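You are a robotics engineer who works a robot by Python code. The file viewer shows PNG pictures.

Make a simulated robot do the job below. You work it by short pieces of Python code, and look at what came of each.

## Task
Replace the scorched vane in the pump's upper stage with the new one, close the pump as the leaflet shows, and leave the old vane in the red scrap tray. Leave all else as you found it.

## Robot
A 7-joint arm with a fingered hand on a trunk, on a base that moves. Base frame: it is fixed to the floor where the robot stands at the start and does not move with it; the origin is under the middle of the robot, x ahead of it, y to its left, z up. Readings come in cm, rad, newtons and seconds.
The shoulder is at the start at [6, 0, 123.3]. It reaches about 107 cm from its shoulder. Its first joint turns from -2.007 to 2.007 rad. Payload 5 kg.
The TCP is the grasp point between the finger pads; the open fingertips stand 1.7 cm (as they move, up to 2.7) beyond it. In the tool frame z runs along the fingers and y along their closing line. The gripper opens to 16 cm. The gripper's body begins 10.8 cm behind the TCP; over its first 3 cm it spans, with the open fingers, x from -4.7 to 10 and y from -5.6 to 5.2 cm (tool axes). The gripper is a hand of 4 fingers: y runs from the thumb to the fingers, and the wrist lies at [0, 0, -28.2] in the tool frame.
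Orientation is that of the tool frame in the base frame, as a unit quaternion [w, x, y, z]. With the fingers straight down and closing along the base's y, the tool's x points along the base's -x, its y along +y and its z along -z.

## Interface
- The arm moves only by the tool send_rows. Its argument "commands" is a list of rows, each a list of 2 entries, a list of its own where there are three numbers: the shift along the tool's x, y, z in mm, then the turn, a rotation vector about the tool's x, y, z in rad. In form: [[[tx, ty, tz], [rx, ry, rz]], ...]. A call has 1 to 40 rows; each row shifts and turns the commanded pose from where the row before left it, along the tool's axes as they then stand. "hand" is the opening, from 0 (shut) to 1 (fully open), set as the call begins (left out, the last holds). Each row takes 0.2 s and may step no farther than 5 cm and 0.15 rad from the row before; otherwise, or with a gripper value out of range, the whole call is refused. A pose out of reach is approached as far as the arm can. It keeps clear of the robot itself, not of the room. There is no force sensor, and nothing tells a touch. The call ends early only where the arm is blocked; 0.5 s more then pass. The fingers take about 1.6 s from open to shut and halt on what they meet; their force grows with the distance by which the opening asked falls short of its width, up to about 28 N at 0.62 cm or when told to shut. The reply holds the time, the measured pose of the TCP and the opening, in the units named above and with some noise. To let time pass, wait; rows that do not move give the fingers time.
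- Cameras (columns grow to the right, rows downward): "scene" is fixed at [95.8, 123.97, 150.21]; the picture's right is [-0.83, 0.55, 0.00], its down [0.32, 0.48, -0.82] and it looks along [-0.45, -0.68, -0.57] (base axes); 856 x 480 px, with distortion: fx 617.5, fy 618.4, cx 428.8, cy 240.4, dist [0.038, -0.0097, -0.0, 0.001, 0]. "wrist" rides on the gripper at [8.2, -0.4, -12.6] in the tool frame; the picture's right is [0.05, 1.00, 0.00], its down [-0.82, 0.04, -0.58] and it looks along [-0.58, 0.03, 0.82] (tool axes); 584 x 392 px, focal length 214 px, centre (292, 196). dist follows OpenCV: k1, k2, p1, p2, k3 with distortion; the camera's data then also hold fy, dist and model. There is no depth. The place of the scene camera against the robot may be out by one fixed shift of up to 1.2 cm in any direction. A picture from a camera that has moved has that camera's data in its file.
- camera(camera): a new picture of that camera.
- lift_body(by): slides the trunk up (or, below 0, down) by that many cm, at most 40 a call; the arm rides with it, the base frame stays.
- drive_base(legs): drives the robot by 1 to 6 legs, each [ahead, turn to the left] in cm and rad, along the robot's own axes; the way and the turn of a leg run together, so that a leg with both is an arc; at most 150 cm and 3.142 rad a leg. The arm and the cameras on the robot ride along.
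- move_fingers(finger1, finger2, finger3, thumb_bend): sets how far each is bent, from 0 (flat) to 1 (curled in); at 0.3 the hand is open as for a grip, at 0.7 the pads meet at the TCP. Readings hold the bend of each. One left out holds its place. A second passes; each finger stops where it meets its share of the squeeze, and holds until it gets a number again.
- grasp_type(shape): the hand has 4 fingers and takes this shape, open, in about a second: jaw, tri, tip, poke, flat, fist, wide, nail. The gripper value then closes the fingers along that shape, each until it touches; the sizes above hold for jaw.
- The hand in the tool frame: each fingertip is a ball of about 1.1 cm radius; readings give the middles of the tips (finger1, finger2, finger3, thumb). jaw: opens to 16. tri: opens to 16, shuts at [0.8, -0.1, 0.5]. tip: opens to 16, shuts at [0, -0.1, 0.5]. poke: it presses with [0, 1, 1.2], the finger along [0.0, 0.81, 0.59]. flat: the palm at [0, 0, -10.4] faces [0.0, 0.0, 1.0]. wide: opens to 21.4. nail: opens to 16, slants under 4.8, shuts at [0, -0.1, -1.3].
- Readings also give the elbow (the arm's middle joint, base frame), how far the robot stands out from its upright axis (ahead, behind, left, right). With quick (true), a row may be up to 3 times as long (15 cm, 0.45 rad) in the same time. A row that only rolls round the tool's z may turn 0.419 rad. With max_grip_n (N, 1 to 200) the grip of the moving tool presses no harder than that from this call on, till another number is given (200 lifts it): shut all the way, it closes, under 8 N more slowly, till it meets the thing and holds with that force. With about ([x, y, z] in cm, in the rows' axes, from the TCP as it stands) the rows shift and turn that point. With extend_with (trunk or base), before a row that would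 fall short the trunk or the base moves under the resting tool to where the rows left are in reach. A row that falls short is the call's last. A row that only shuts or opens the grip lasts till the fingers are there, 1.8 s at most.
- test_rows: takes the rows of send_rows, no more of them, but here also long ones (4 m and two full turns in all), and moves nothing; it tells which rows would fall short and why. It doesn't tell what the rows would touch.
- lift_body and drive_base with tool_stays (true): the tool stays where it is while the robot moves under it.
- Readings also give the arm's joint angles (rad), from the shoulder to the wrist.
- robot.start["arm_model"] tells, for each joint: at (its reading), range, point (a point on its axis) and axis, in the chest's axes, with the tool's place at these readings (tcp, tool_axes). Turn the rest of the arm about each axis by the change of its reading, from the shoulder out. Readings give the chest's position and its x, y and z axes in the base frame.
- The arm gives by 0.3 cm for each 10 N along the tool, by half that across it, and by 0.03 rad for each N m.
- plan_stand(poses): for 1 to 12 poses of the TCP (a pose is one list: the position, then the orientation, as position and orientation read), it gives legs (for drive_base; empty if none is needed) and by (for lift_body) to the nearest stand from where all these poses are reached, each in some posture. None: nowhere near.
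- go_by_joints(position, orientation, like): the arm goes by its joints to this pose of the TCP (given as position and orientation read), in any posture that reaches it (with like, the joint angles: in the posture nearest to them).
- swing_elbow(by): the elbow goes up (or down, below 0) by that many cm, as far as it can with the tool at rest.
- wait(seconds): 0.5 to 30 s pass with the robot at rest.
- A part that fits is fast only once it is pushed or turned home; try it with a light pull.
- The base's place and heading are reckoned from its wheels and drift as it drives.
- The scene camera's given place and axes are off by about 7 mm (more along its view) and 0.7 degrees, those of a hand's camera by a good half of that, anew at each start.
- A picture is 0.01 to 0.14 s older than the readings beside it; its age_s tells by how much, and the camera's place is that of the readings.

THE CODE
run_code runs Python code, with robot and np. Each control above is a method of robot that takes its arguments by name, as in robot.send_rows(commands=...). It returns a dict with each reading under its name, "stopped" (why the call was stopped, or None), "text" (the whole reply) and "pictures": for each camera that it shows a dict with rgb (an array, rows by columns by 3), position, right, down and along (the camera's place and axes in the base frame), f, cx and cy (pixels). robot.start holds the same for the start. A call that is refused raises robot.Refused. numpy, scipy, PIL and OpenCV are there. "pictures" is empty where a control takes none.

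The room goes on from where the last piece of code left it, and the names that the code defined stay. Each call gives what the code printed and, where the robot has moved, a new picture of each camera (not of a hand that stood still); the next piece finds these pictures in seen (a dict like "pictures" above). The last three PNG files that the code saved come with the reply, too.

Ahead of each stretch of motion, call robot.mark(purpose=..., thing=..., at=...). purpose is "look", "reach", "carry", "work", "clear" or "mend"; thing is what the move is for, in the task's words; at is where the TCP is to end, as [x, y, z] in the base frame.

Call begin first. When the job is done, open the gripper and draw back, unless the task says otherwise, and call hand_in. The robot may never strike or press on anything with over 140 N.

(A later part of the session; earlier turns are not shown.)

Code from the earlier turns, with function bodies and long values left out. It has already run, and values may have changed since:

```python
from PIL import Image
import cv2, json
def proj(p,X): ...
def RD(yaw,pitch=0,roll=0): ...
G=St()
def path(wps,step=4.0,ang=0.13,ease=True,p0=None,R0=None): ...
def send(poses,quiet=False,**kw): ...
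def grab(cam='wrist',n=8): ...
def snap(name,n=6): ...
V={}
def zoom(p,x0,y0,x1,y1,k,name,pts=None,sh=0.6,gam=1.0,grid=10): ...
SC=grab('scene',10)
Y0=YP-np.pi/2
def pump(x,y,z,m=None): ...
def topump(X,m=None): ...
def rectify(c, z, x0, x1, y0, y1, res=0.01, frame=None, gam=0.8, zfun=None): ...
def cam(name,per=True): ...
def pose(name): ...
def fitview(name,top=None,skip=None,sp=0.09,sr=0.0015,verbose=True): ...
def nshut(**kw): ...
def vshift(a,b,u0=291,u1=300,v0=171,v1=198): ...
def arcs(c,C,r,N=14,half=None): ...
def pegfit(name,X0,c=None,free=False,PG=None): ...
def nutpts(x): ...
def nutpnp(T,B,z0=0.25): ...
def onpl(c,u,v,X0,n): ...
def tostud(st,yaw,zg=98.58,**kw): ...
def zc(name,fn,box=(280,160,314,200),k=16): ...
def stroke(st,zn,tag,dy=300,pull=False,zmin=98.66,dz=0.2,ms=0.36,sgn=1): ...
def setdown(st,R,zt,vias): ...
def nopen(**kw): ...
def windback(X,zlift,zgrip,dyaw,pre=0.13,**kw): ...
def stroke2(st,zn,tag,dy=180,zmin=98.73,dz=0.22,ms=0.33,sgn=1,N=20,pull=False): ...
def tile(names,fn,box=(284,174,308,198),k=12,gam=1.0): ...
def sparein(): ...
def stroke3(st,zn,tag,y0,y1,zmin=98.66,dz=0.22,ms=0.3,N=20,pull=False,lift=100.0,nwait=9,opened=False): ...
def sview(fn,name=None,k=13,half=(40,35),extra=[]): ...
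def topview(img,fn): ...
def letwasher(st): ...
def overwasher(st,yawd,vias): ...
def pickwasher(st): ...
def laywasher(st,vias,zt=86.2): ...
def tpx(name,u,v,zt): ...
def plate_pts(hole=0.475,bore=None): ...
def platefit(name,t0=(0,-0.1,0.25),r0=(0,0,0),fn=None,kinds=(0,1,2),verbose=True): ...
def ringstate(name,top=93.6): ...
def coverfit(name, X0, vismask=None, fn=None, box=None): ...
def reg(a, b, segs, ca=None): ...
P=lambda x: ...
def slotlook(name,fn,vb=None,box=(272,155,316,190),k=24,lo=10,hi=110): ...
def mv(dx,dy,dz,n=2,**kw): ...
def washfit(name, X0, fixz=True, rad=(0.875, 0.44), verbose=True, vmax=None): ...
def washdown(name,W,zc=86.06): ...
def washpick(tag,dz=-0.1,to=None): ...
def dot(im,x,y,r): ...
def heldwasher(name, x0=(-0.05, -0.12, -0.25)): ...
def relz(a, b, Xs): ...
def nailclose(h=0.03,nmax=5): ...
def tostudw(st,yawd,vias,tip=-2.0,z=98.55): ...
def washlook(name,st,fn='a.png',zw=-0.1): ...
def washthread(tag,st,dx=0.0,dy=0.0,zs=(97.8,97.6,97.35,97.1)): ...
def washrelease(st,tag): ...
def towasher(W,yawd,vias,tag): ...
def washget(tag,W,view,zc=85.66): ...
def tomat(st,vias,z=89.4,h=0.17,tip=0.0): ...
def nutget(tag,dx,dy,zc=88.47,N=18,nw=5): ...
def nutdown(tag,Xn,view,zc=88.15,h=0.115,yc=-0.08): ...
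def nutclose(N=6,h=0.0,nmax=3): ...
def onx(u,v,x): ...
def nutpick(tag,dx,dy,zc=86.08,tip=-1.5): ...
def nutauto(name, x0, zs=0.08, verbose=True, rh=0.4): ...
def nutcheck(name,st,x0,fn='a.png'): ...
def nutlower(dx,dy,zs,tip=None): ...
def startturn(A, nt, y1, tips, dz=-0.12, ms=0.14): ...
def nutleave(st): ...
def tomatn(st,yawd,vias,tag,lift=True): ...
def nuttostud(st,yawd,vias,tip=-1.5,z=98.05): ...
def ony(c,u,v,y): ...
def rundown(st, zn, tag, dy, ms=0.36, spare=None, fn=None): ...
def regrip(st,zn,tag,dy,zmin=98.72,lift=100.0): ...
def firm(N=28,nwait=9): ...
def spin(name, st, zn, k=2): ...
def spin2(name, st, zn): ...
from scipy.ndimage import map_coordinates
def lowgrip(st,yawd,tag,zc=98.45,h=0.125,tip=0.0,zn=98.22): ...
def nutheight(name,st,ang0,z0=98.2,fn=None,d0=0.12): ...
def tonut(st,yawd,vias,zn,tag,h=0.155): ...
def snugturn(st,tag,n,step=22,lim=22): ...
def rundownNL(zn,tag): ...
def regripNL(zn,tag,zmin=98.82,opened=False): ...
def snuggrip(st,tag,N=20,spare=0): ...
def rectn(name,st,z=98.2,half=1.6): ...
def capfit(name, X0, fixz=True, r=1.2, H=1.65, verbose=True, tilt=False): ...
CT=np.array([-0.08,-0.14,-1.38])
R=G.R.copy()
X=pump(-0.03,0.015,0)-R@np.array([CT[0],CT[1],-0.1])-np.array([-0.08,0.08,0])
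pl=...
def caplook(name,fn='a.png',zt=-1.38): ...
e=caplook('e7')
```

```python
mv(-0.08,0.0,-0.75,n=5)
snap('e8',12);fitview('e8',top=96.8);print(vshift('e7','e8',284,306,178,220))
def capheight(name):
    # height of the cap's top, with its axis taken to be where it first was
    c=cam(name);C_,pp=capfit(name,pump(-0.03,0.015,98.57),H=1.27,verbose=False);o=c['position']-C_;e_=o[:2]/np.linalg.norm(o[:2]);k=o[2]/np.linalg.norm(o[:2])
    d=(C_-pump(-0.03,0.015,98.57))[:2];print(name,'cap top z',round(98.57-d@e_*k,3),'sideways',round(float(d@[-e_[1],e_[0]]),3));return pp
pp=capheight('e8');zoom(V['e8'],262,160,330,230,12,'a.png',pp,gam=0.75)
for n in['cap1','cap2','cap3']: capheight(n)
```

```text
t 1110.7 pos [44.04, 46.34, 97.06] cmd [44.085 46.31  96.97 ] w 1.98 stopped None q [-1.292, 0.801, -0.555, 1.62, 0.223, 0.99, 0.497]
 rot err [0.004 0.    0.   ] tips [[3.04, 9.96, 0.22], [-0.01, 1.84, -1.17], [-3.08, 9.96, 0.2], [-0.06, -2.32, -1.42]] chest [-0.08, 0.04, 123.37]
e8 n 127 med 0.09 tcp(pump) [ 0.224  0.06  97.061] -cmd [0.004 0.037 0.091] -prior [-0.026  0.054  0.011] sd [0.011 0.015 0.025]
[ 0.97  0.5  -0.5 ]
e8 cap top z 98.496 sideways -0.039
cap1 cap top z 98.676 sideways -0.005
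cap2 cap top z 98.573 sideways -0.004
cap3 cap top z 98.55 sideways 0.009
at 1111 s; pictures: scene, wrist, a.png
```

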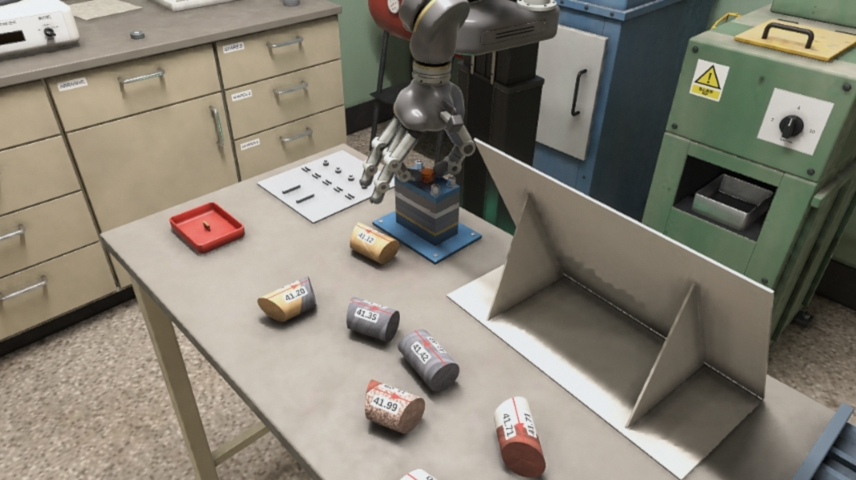

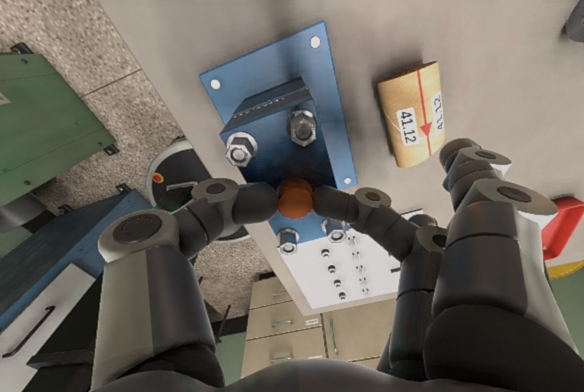

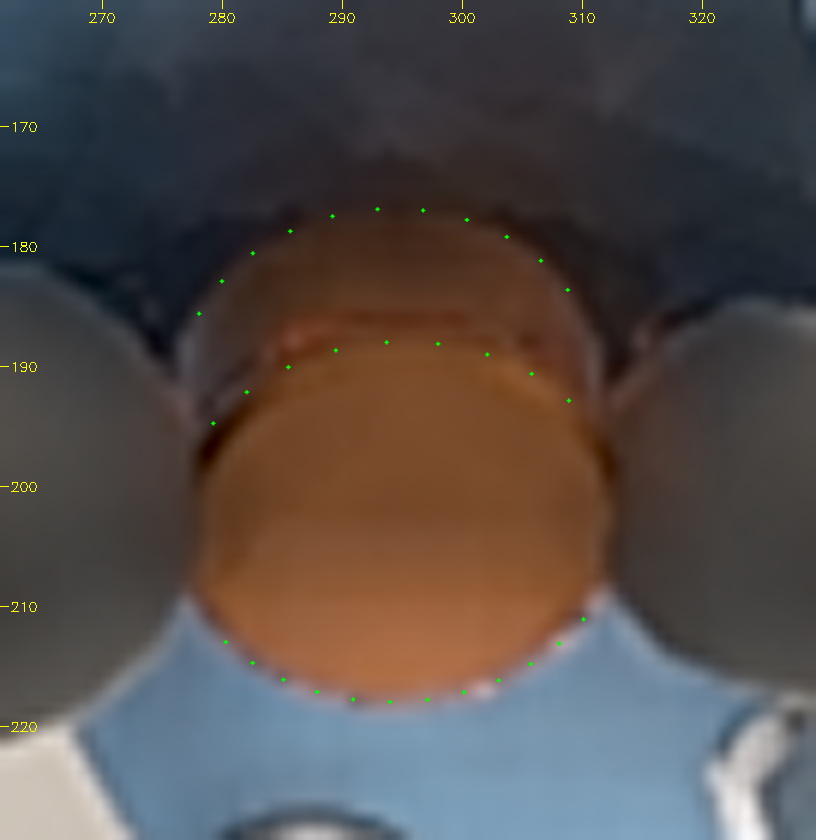

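```python
mv(-0.02,0.0,-0.24,n=2)
snap('e9',12);fitview('e9',top=96.8)
def vsh(a,b,u0,u1,v0,v1):
    A=V[a]['rgbf'][...,0]-V[a]['rgbf'][...,2];B=V[b]['rgbf'][...,0]-V[b]['rgbf'][...,2];vv,uu=np.mgrid[v0:v1,u0:u1].astype(float);best=[]
    x=A[v0:v1,u0:u1];x=(x-x.mean())/x.std()
    for dv in np.arange(-4,4,0.1):
        for du in np.arange(-1.5,1.51,0.25):
            y=map_coordinates(B,[vv+dv,uu+du],order=1);best.append(((x*(y-y.mean())/y.std()).mean(),dv,du))
    return np.round(max(best),2)
print(vsh('e7','e8',282,308,205,223),vsh('e8','e9',282,308,205,223))
pp=capheight('e9');zoom(V['e9'],262,160,330,230,12,'a.png',pp,gam=0.75)
```

```text
t 1111.3 pos [43.93, 46.44, 96.82] cmd [44.065 46.306 96.73 ] w 2.0 stopped None q [-1.292, 0.805, -0.553, 1.618, 0.227, 0.986, 0.497]
 rot err [0.004 0.    0.   ] tips [[3.04, 9.96, 0.22], [-0.03, 1.91, -1.19], [-3.08, 9.96, 0.2], [0.0, -2.37, -1.63]] chest [-0.1, 0.01, 123.38]
e9 n 114 med 0.09 tcp(pump) [ 0.217  0.09  96.907] -cmd [0.012 0.069 0.177] -prior [0.027 0.059 0.083] sd [0.011 0.015 0.032]
[1.   0.1  0.25] [1. 2. 0.]
e9 cap top z 98.513 sideways -0.045
at 1111 s; pictures: scene, wrist, a.png
```

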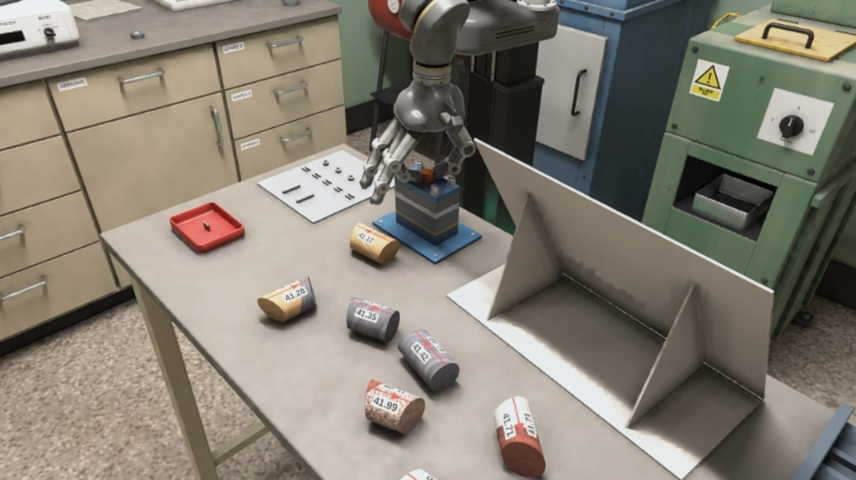

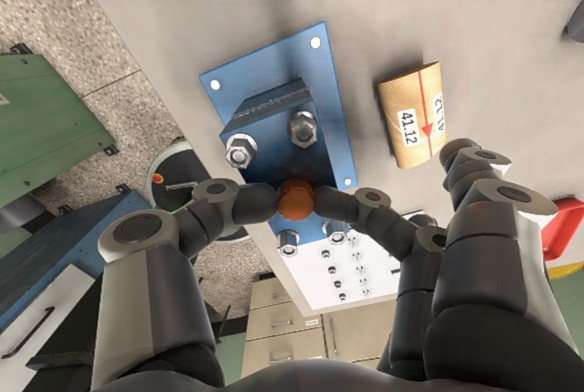

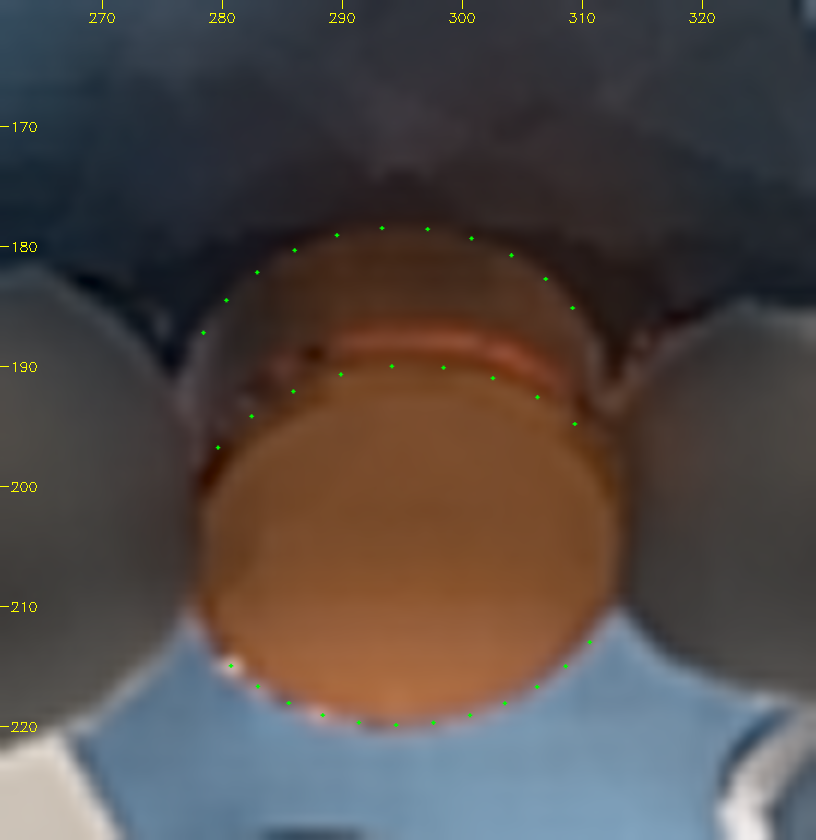

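```python
send([(G.p+[0,0,0.2],G.R),(G.p+[0,0,0.35],G.R)],hand=0.19,max_grip_n=12,quiet=True);print(G.last['gripper_width'])
p0=G.p.copy();X=p0-G.R@np.array([0.08,0.05,0]);X[2]=0
send([(p0*[1,1,0]+[0,0,97.9],G.R),(X+[0,0,98.7],G.R),(X+[0,0,99.0],G.R)],quiet=True)
snap('ea',12);fitview('ea',top=96.8);pp=capheight('ea');zoom(V['ea'],256,145,336,215,9,'a.png',pp,gam=0.75)
robot.mark(purpose='work',thing='orange cap',at=[float(x) for x in X+[0,0,98.4]])
send([(X+[0,0,98.98],G.R),(X+[0,0,98.95],G.R),(X+[0,0,98.9],G.R)],hand=0.02,quiet=True);print(G.last['gripper_width'])
assert G.last['gripper_width']<0.8
send([(X+[0,0,z],G.R) for z in(98.6,98.3,98.05,97.9)])
snap('eb',8);fitview('eb',top=96.8);zoom(V['eb'],256,145,336,215,9,'b.png',gam=0.75)
```

```text
2.6
ea n 140 med 0.1 tcp(pump) [ 0.071  0.011 99.082] -cmd [-0.053  0.034  0.082] -prior [-0.033 -0.03   0.021] sd [0.012 0.017 0.024]
ea cap top z 98.476 sideways -0.022
0.3
t 1116.5 pos [43.85, 46.37, 98.43] cmd [44.    46.238 97.9  ] w 0.45 stopped None q [-1.311, 0.784, -0.578, 1.62, 0.218, 1.014, 0.489]
 rot err [0.001 0.004 0.   ] tips [[3.0, 12.5, -1.54], [-0.05, 1.22, -1.28], [-3.02, 12.35, -1.44], [0.0, -1.39, -1.41]] chest [-0.0, 0.09, 123.31]
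eb n 132 med 0.1 tcp(pump) [ 0.035  0.074 98.396] -cmd [-0.098  0.089  0.496] -prior [ 0.08  -0.012  0.049] sd [0.011 0.016 0.028]
at 1117 s; pictures: scene, wrist, a.png, b.png
```

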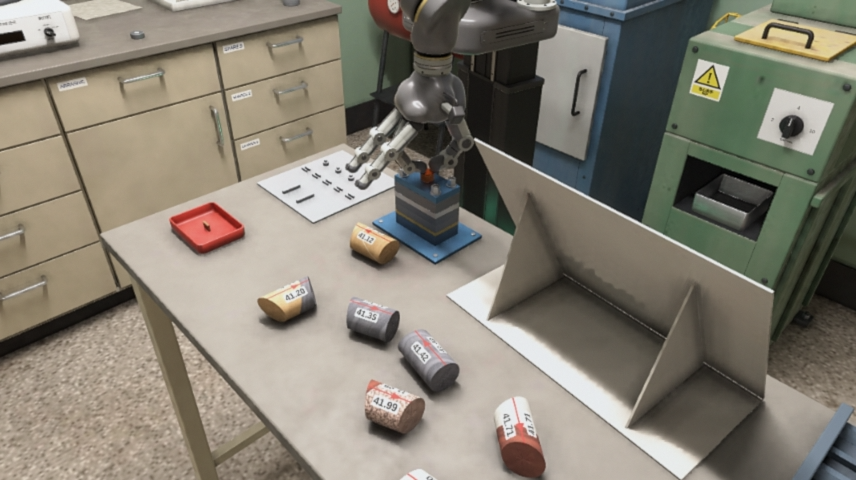

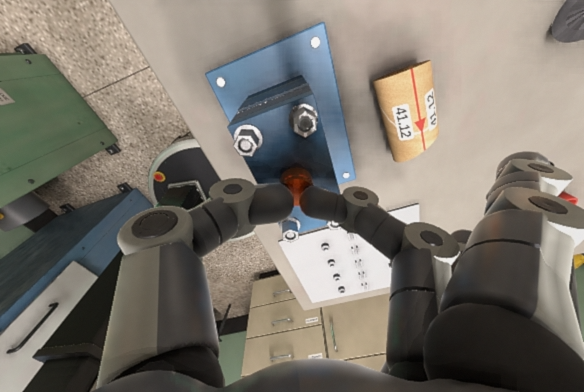

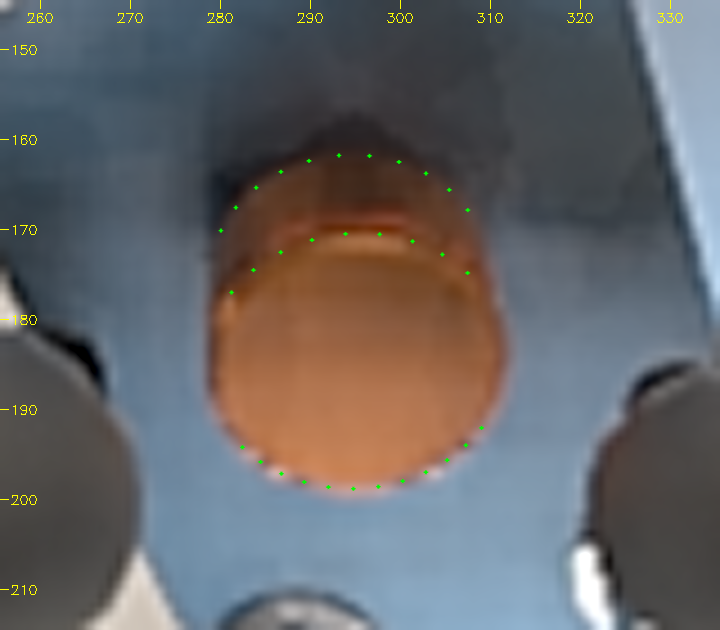

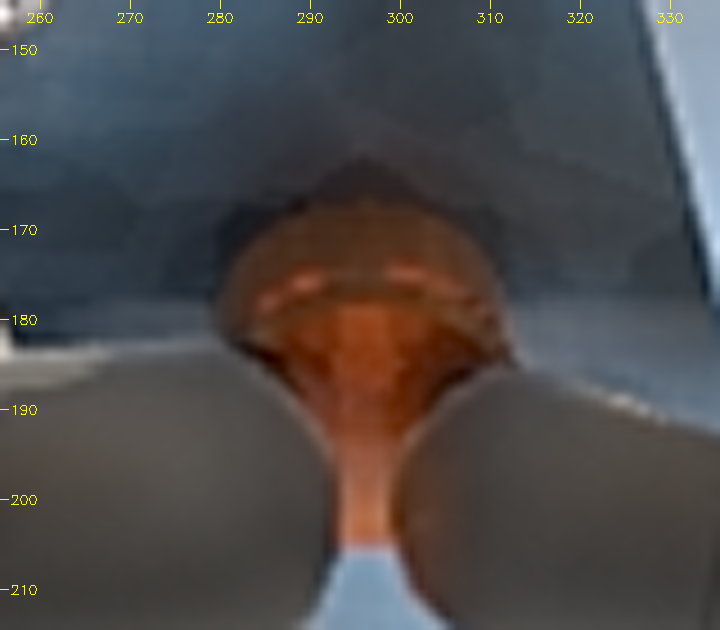

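```python
END=pump(-6,-10,114)
robot.mark(purpose='clear',thing='closed pump',at=[float(x) for x in END])
p0=G.p.copy();send([(p0+[0,0,0.7],G.R),(p0+[0,0,1.6],G.R)],quiet=True)
R=RD(Y0);pl=path([(np.array([43.7,46.1,103.0]),R)],step=1.3,ang=0.13)
send(pl,hand=0.29);G.yaw=Y0
snap('ec',14);fitview('ec',top=96.8);capheight('ec');capheight('cap1')
ims=[]
for n in['cap1','ec']:
    zoom(V[n],240,70,360,215,6,'tmp.jpg',gam=0.9,grid=0);ims.append(np.array(Image.open('tmp.jpg')))
Image.fromarray(np.hstack(ims)).save('a.png')
ims=[rectify(cam(n),98.18,-3.3,3.3,-6,6,res=0.0125,gam=1.0) for n in['cap1','ec']]
Image.fromarray(np.vstack(ims)).save('b.png')
```

```text
t 1118.8 pos [43.49, 46.09, 102.94] cmd [ 43.7  46.1 103. ] w 4.73 stopped None q [-1.234, 0.684, -0.483, 1.6, 0.07, 1.114, 0.136]
 rot err [ 0.004  0.002 -0.005] tips [[3.0, 12.5, -1.54], [-0.02, 3.35, -1.09], [-3.02, 12.35, -1.44], [-0.03, -3.57, -1.4]] chest [-0.09, 0.02, 123.39]
ec n 170 med 0.13 tcp(pump) [ -0.377  -0.049 103.024] -cmd [-0.183  0.034  0.024] -prior [ 0.04  -0.005  0.083] sd [0.018 0.038 0.03 ]
ec cap top z 98.595 sideways -0.046
cap1 cap top z 98.676 sideways -0.005
at 1119 s; pictures: scene, wrist, a.png, b.png
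```

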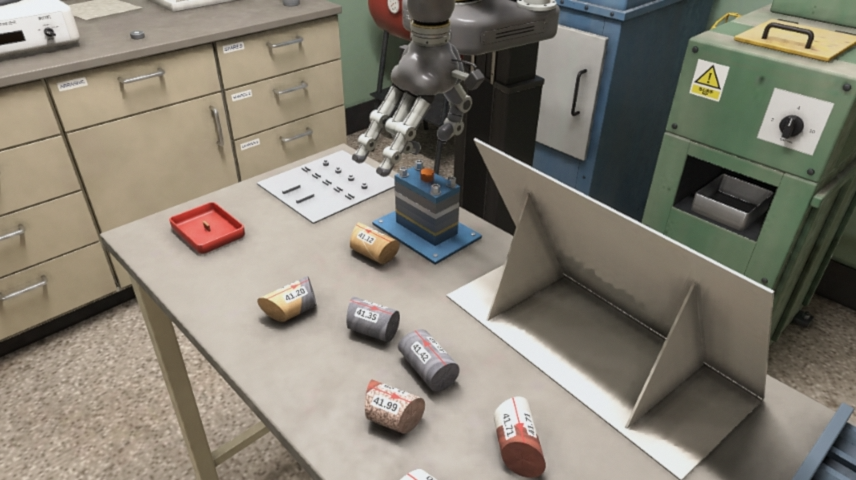

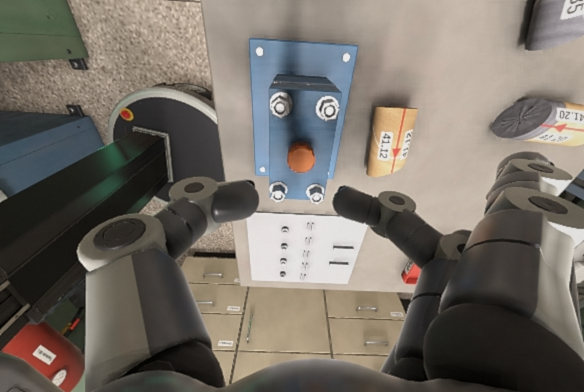

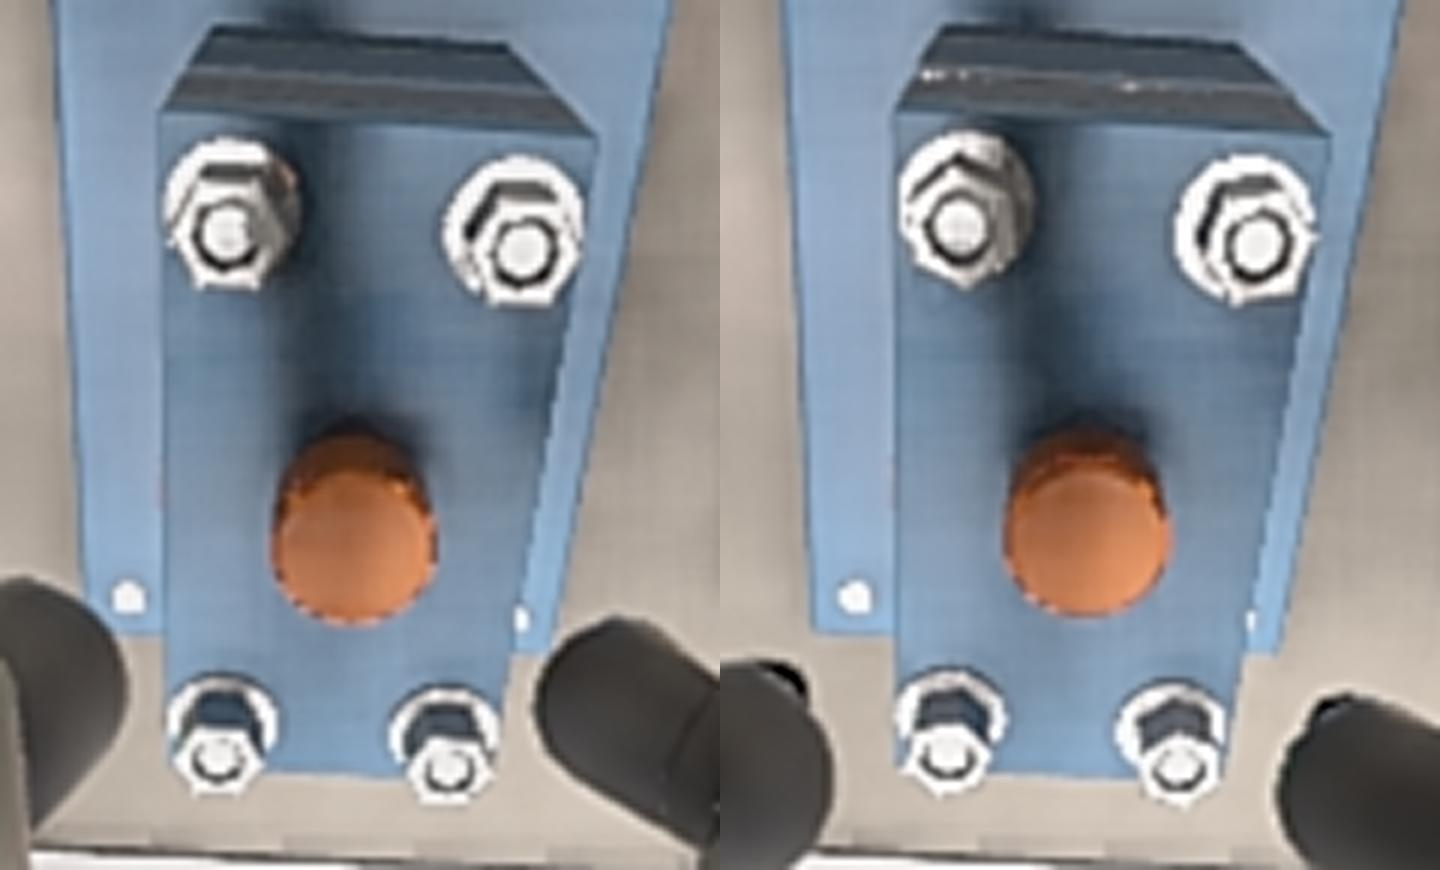

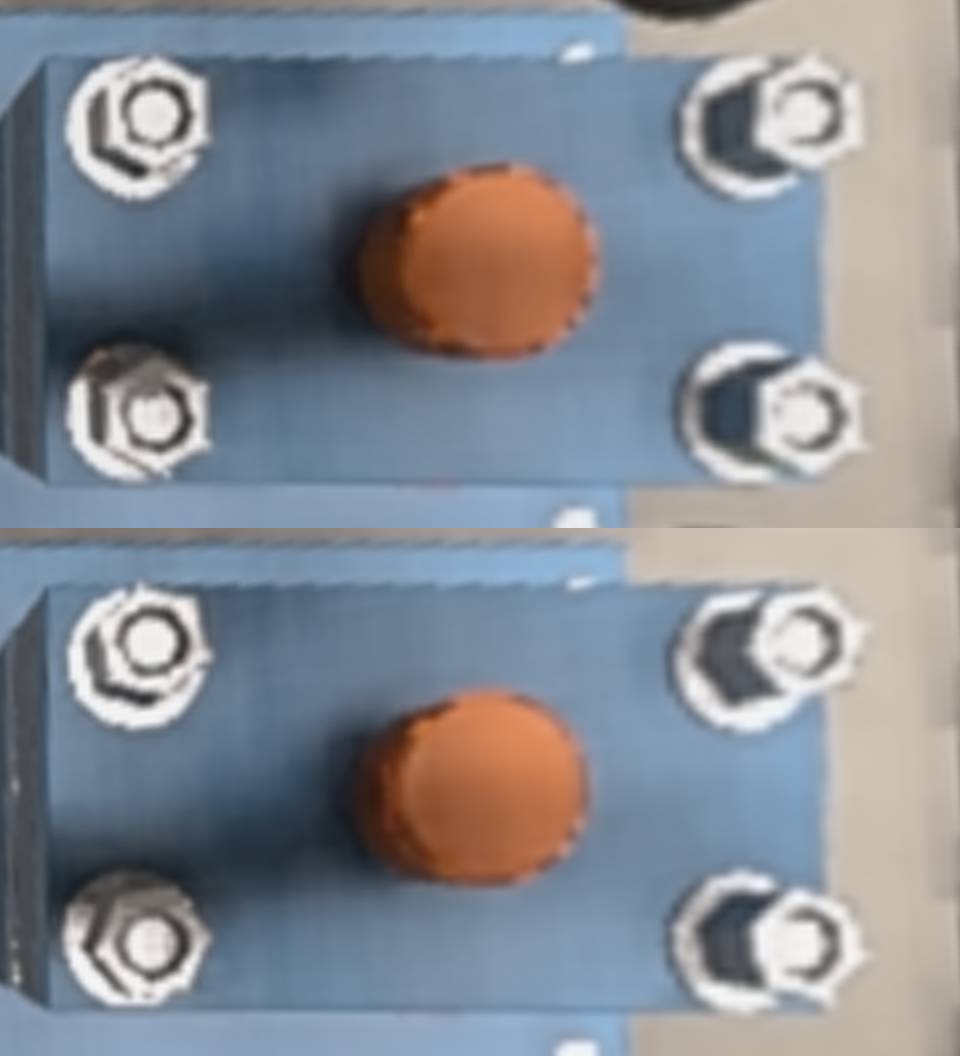

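```python
for st,a0 in(('NR',15),('FR',-20),('NL',-22),('FL',14)):
    print(st);nutheight('cap1',st,1,d0=0.08);nutheight('ec',st,a0,d0=0.05)
pl=path([(pump(-1.5,-2,108),G.R),(END,G.R)],step=2.4)
send(pl,hand=1.0)
SE=grab('scene',8);snap('end',8)
A=cv2.resize(SC['rgb'][120:480,80:800],None,fx=1.6,fy=1.6,interpolation=cv2.INTER_CUBIC);B=cv2.resize(SE['rgb'][120:480,80:800],None,fx=1.6,fy=1.6,interpolation=cv2.INTER_CUBIC)
Image.fromarray(np.vstack([A,B])).save('a.png')
a=SC['rgb'].astype(np.float32);b=SE['rgbf'];b=b*a.mean()/b.mean()
Image.fromarray(np.clip(np.abs(cv2.GaussianBlur(a-b,(0,0),1.0))*5,0,255).astype(np.uint8)).save('b.png')
ims=[]
for p in(SC,SE):
    zoom(p,160,135,490,275,4,'tmp.jpg',gam=0.9,grid=0);ims.append(np.array(Image.open('tmp.jpg')))
Image.fromarray(np.vstack(ims)).save('c.png')
```

```text
NR
cap1 nut top 98.219 hex 0.3 0.627 stud below nut top 0.061 r 0.291
ec nut top 98.16 hex 14.9 0.63 stud below nut top 0.066 r 0.295
FR
cap1 nut top 98.2 hex -2.1 0.626 stud below nut top 0.037 r 0.289
ec nut top 98.155 hex -17.1 0.63 stud below nut top 0.042 r 0.289
NL
cap1 nut top 98.273 hex -1.2 0.612 stud below nut top 0.029 r 0.307
ec nut top 98.079 hex -24.3 0.629 stud below nut top 0.041 r 0.312
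FL
cap1 nut top 98.249 hex 0.6 0.607 stud below nut top 0.083 r 0.31
ec nut top 98.113 hex 15.8 0.608 stud below nut top 0.053 r 0.307
t 1120.7 pos [39.65, 35.36, 113.99] cmd [ 39.725  35.352 114.   ] w 15.84 stopped None q [-1.319, 0.293, -0.593, 1.881, -0.134, 1.201, 0.129]
 rot err [ 0.001  0.002 -0.002] tips [[3.0, 12.5, -1.54], [0.04, 9.01, 0.64], [-3.02, 12.35, -1.44], [-0.05, -9.29, 0.43]] chest [-0.1, -0.01, 123.35]
at 1121 s; pictures: scene, wrist, a.png, b.png, c.png
```

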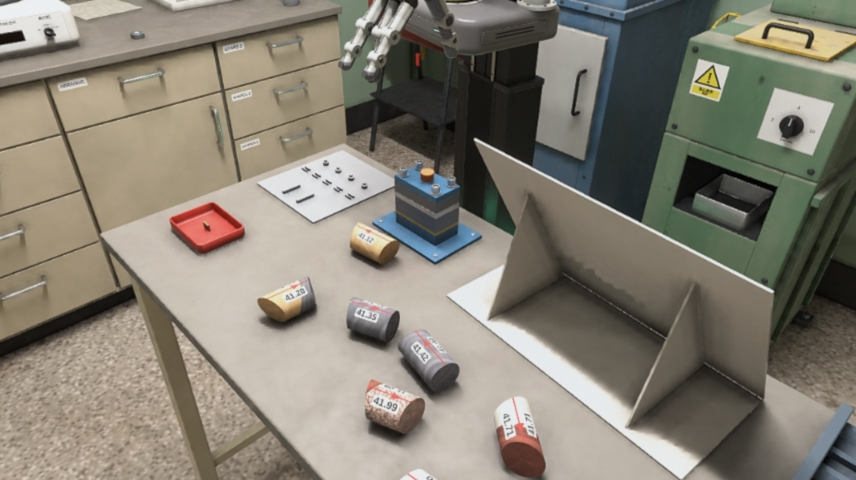

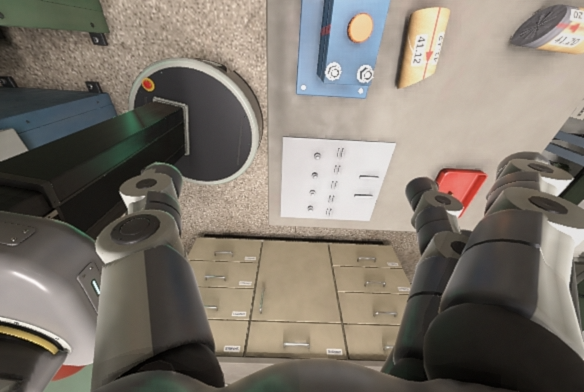

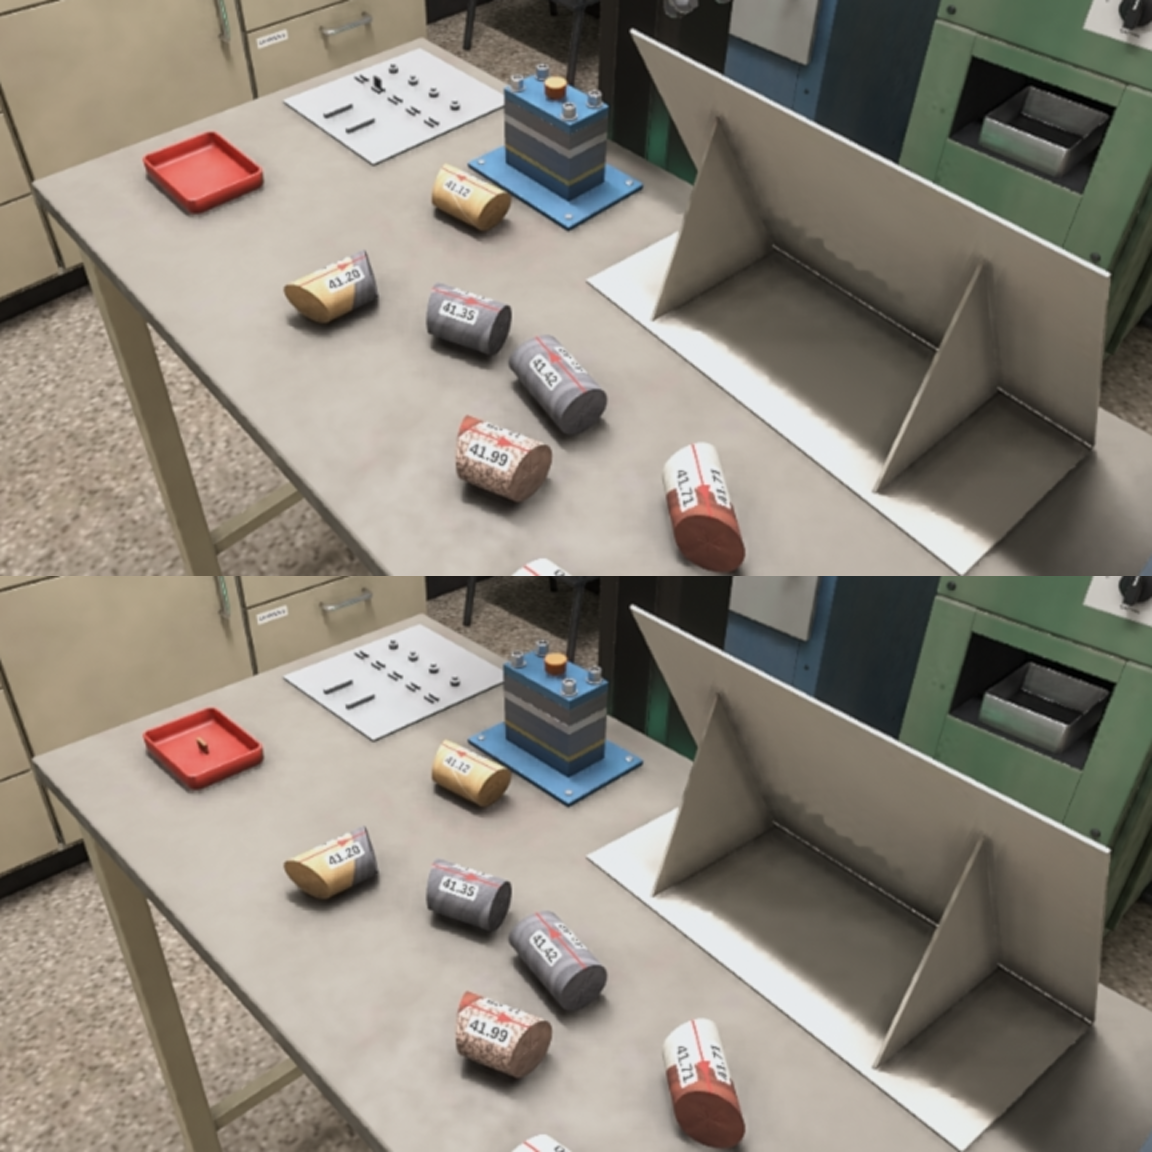

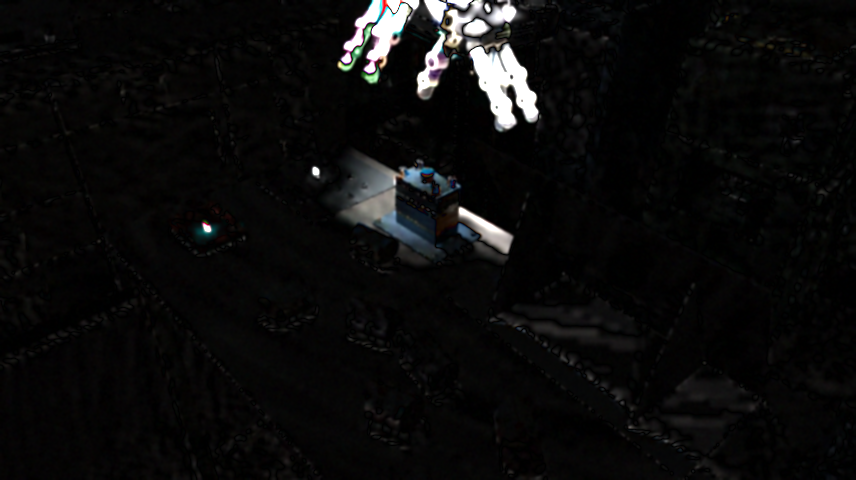

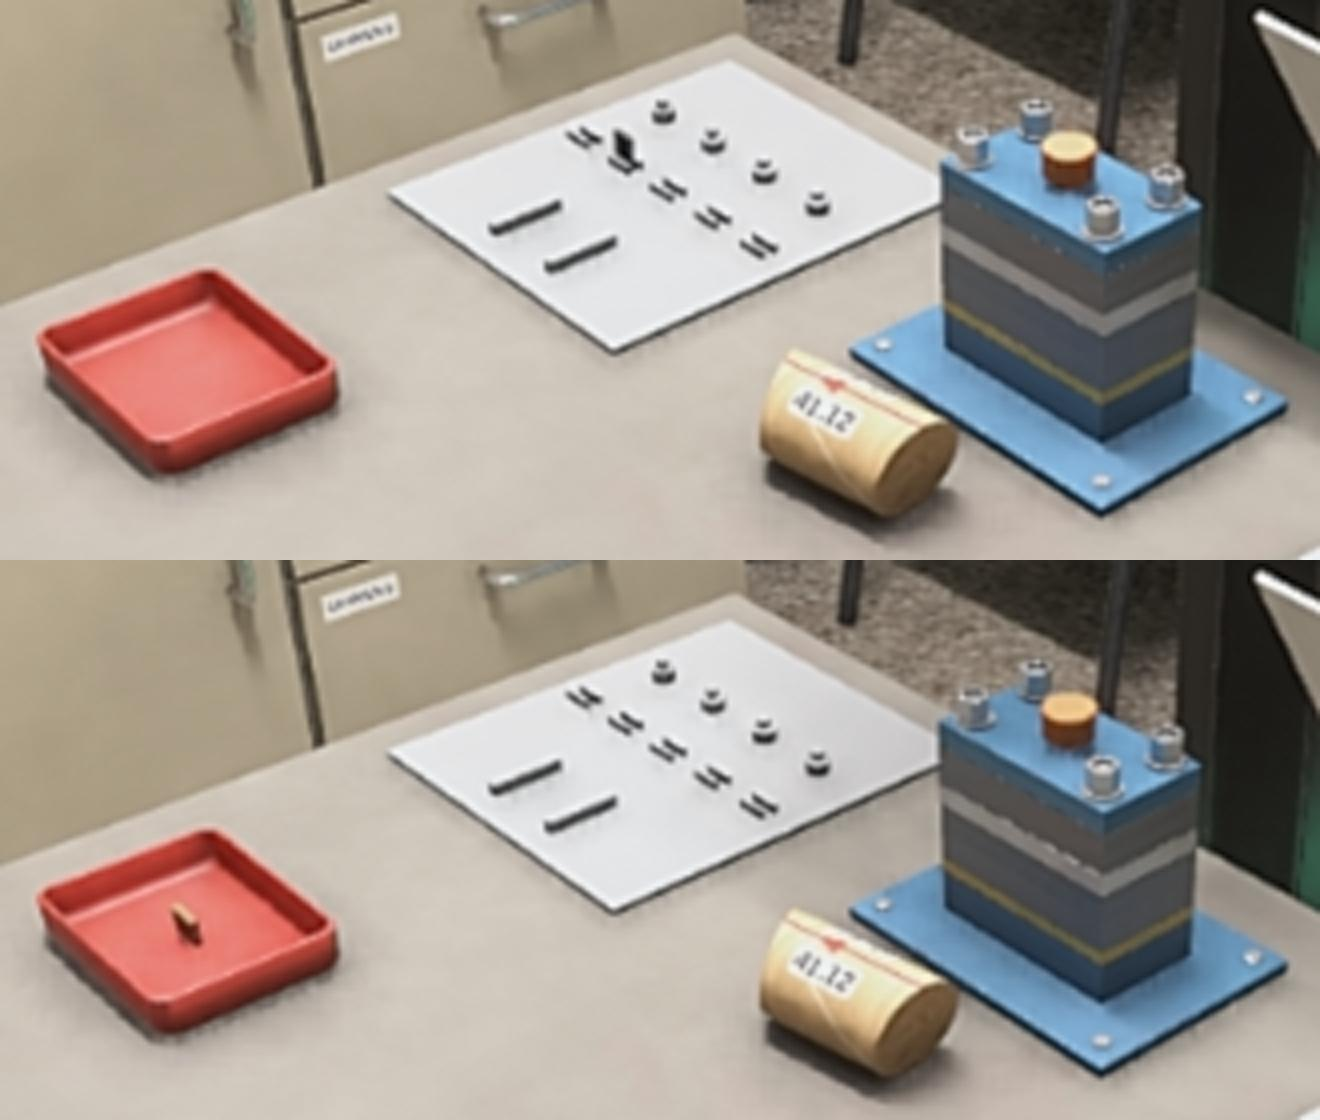

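Request:
hand_in()

```text
Handed in.
```

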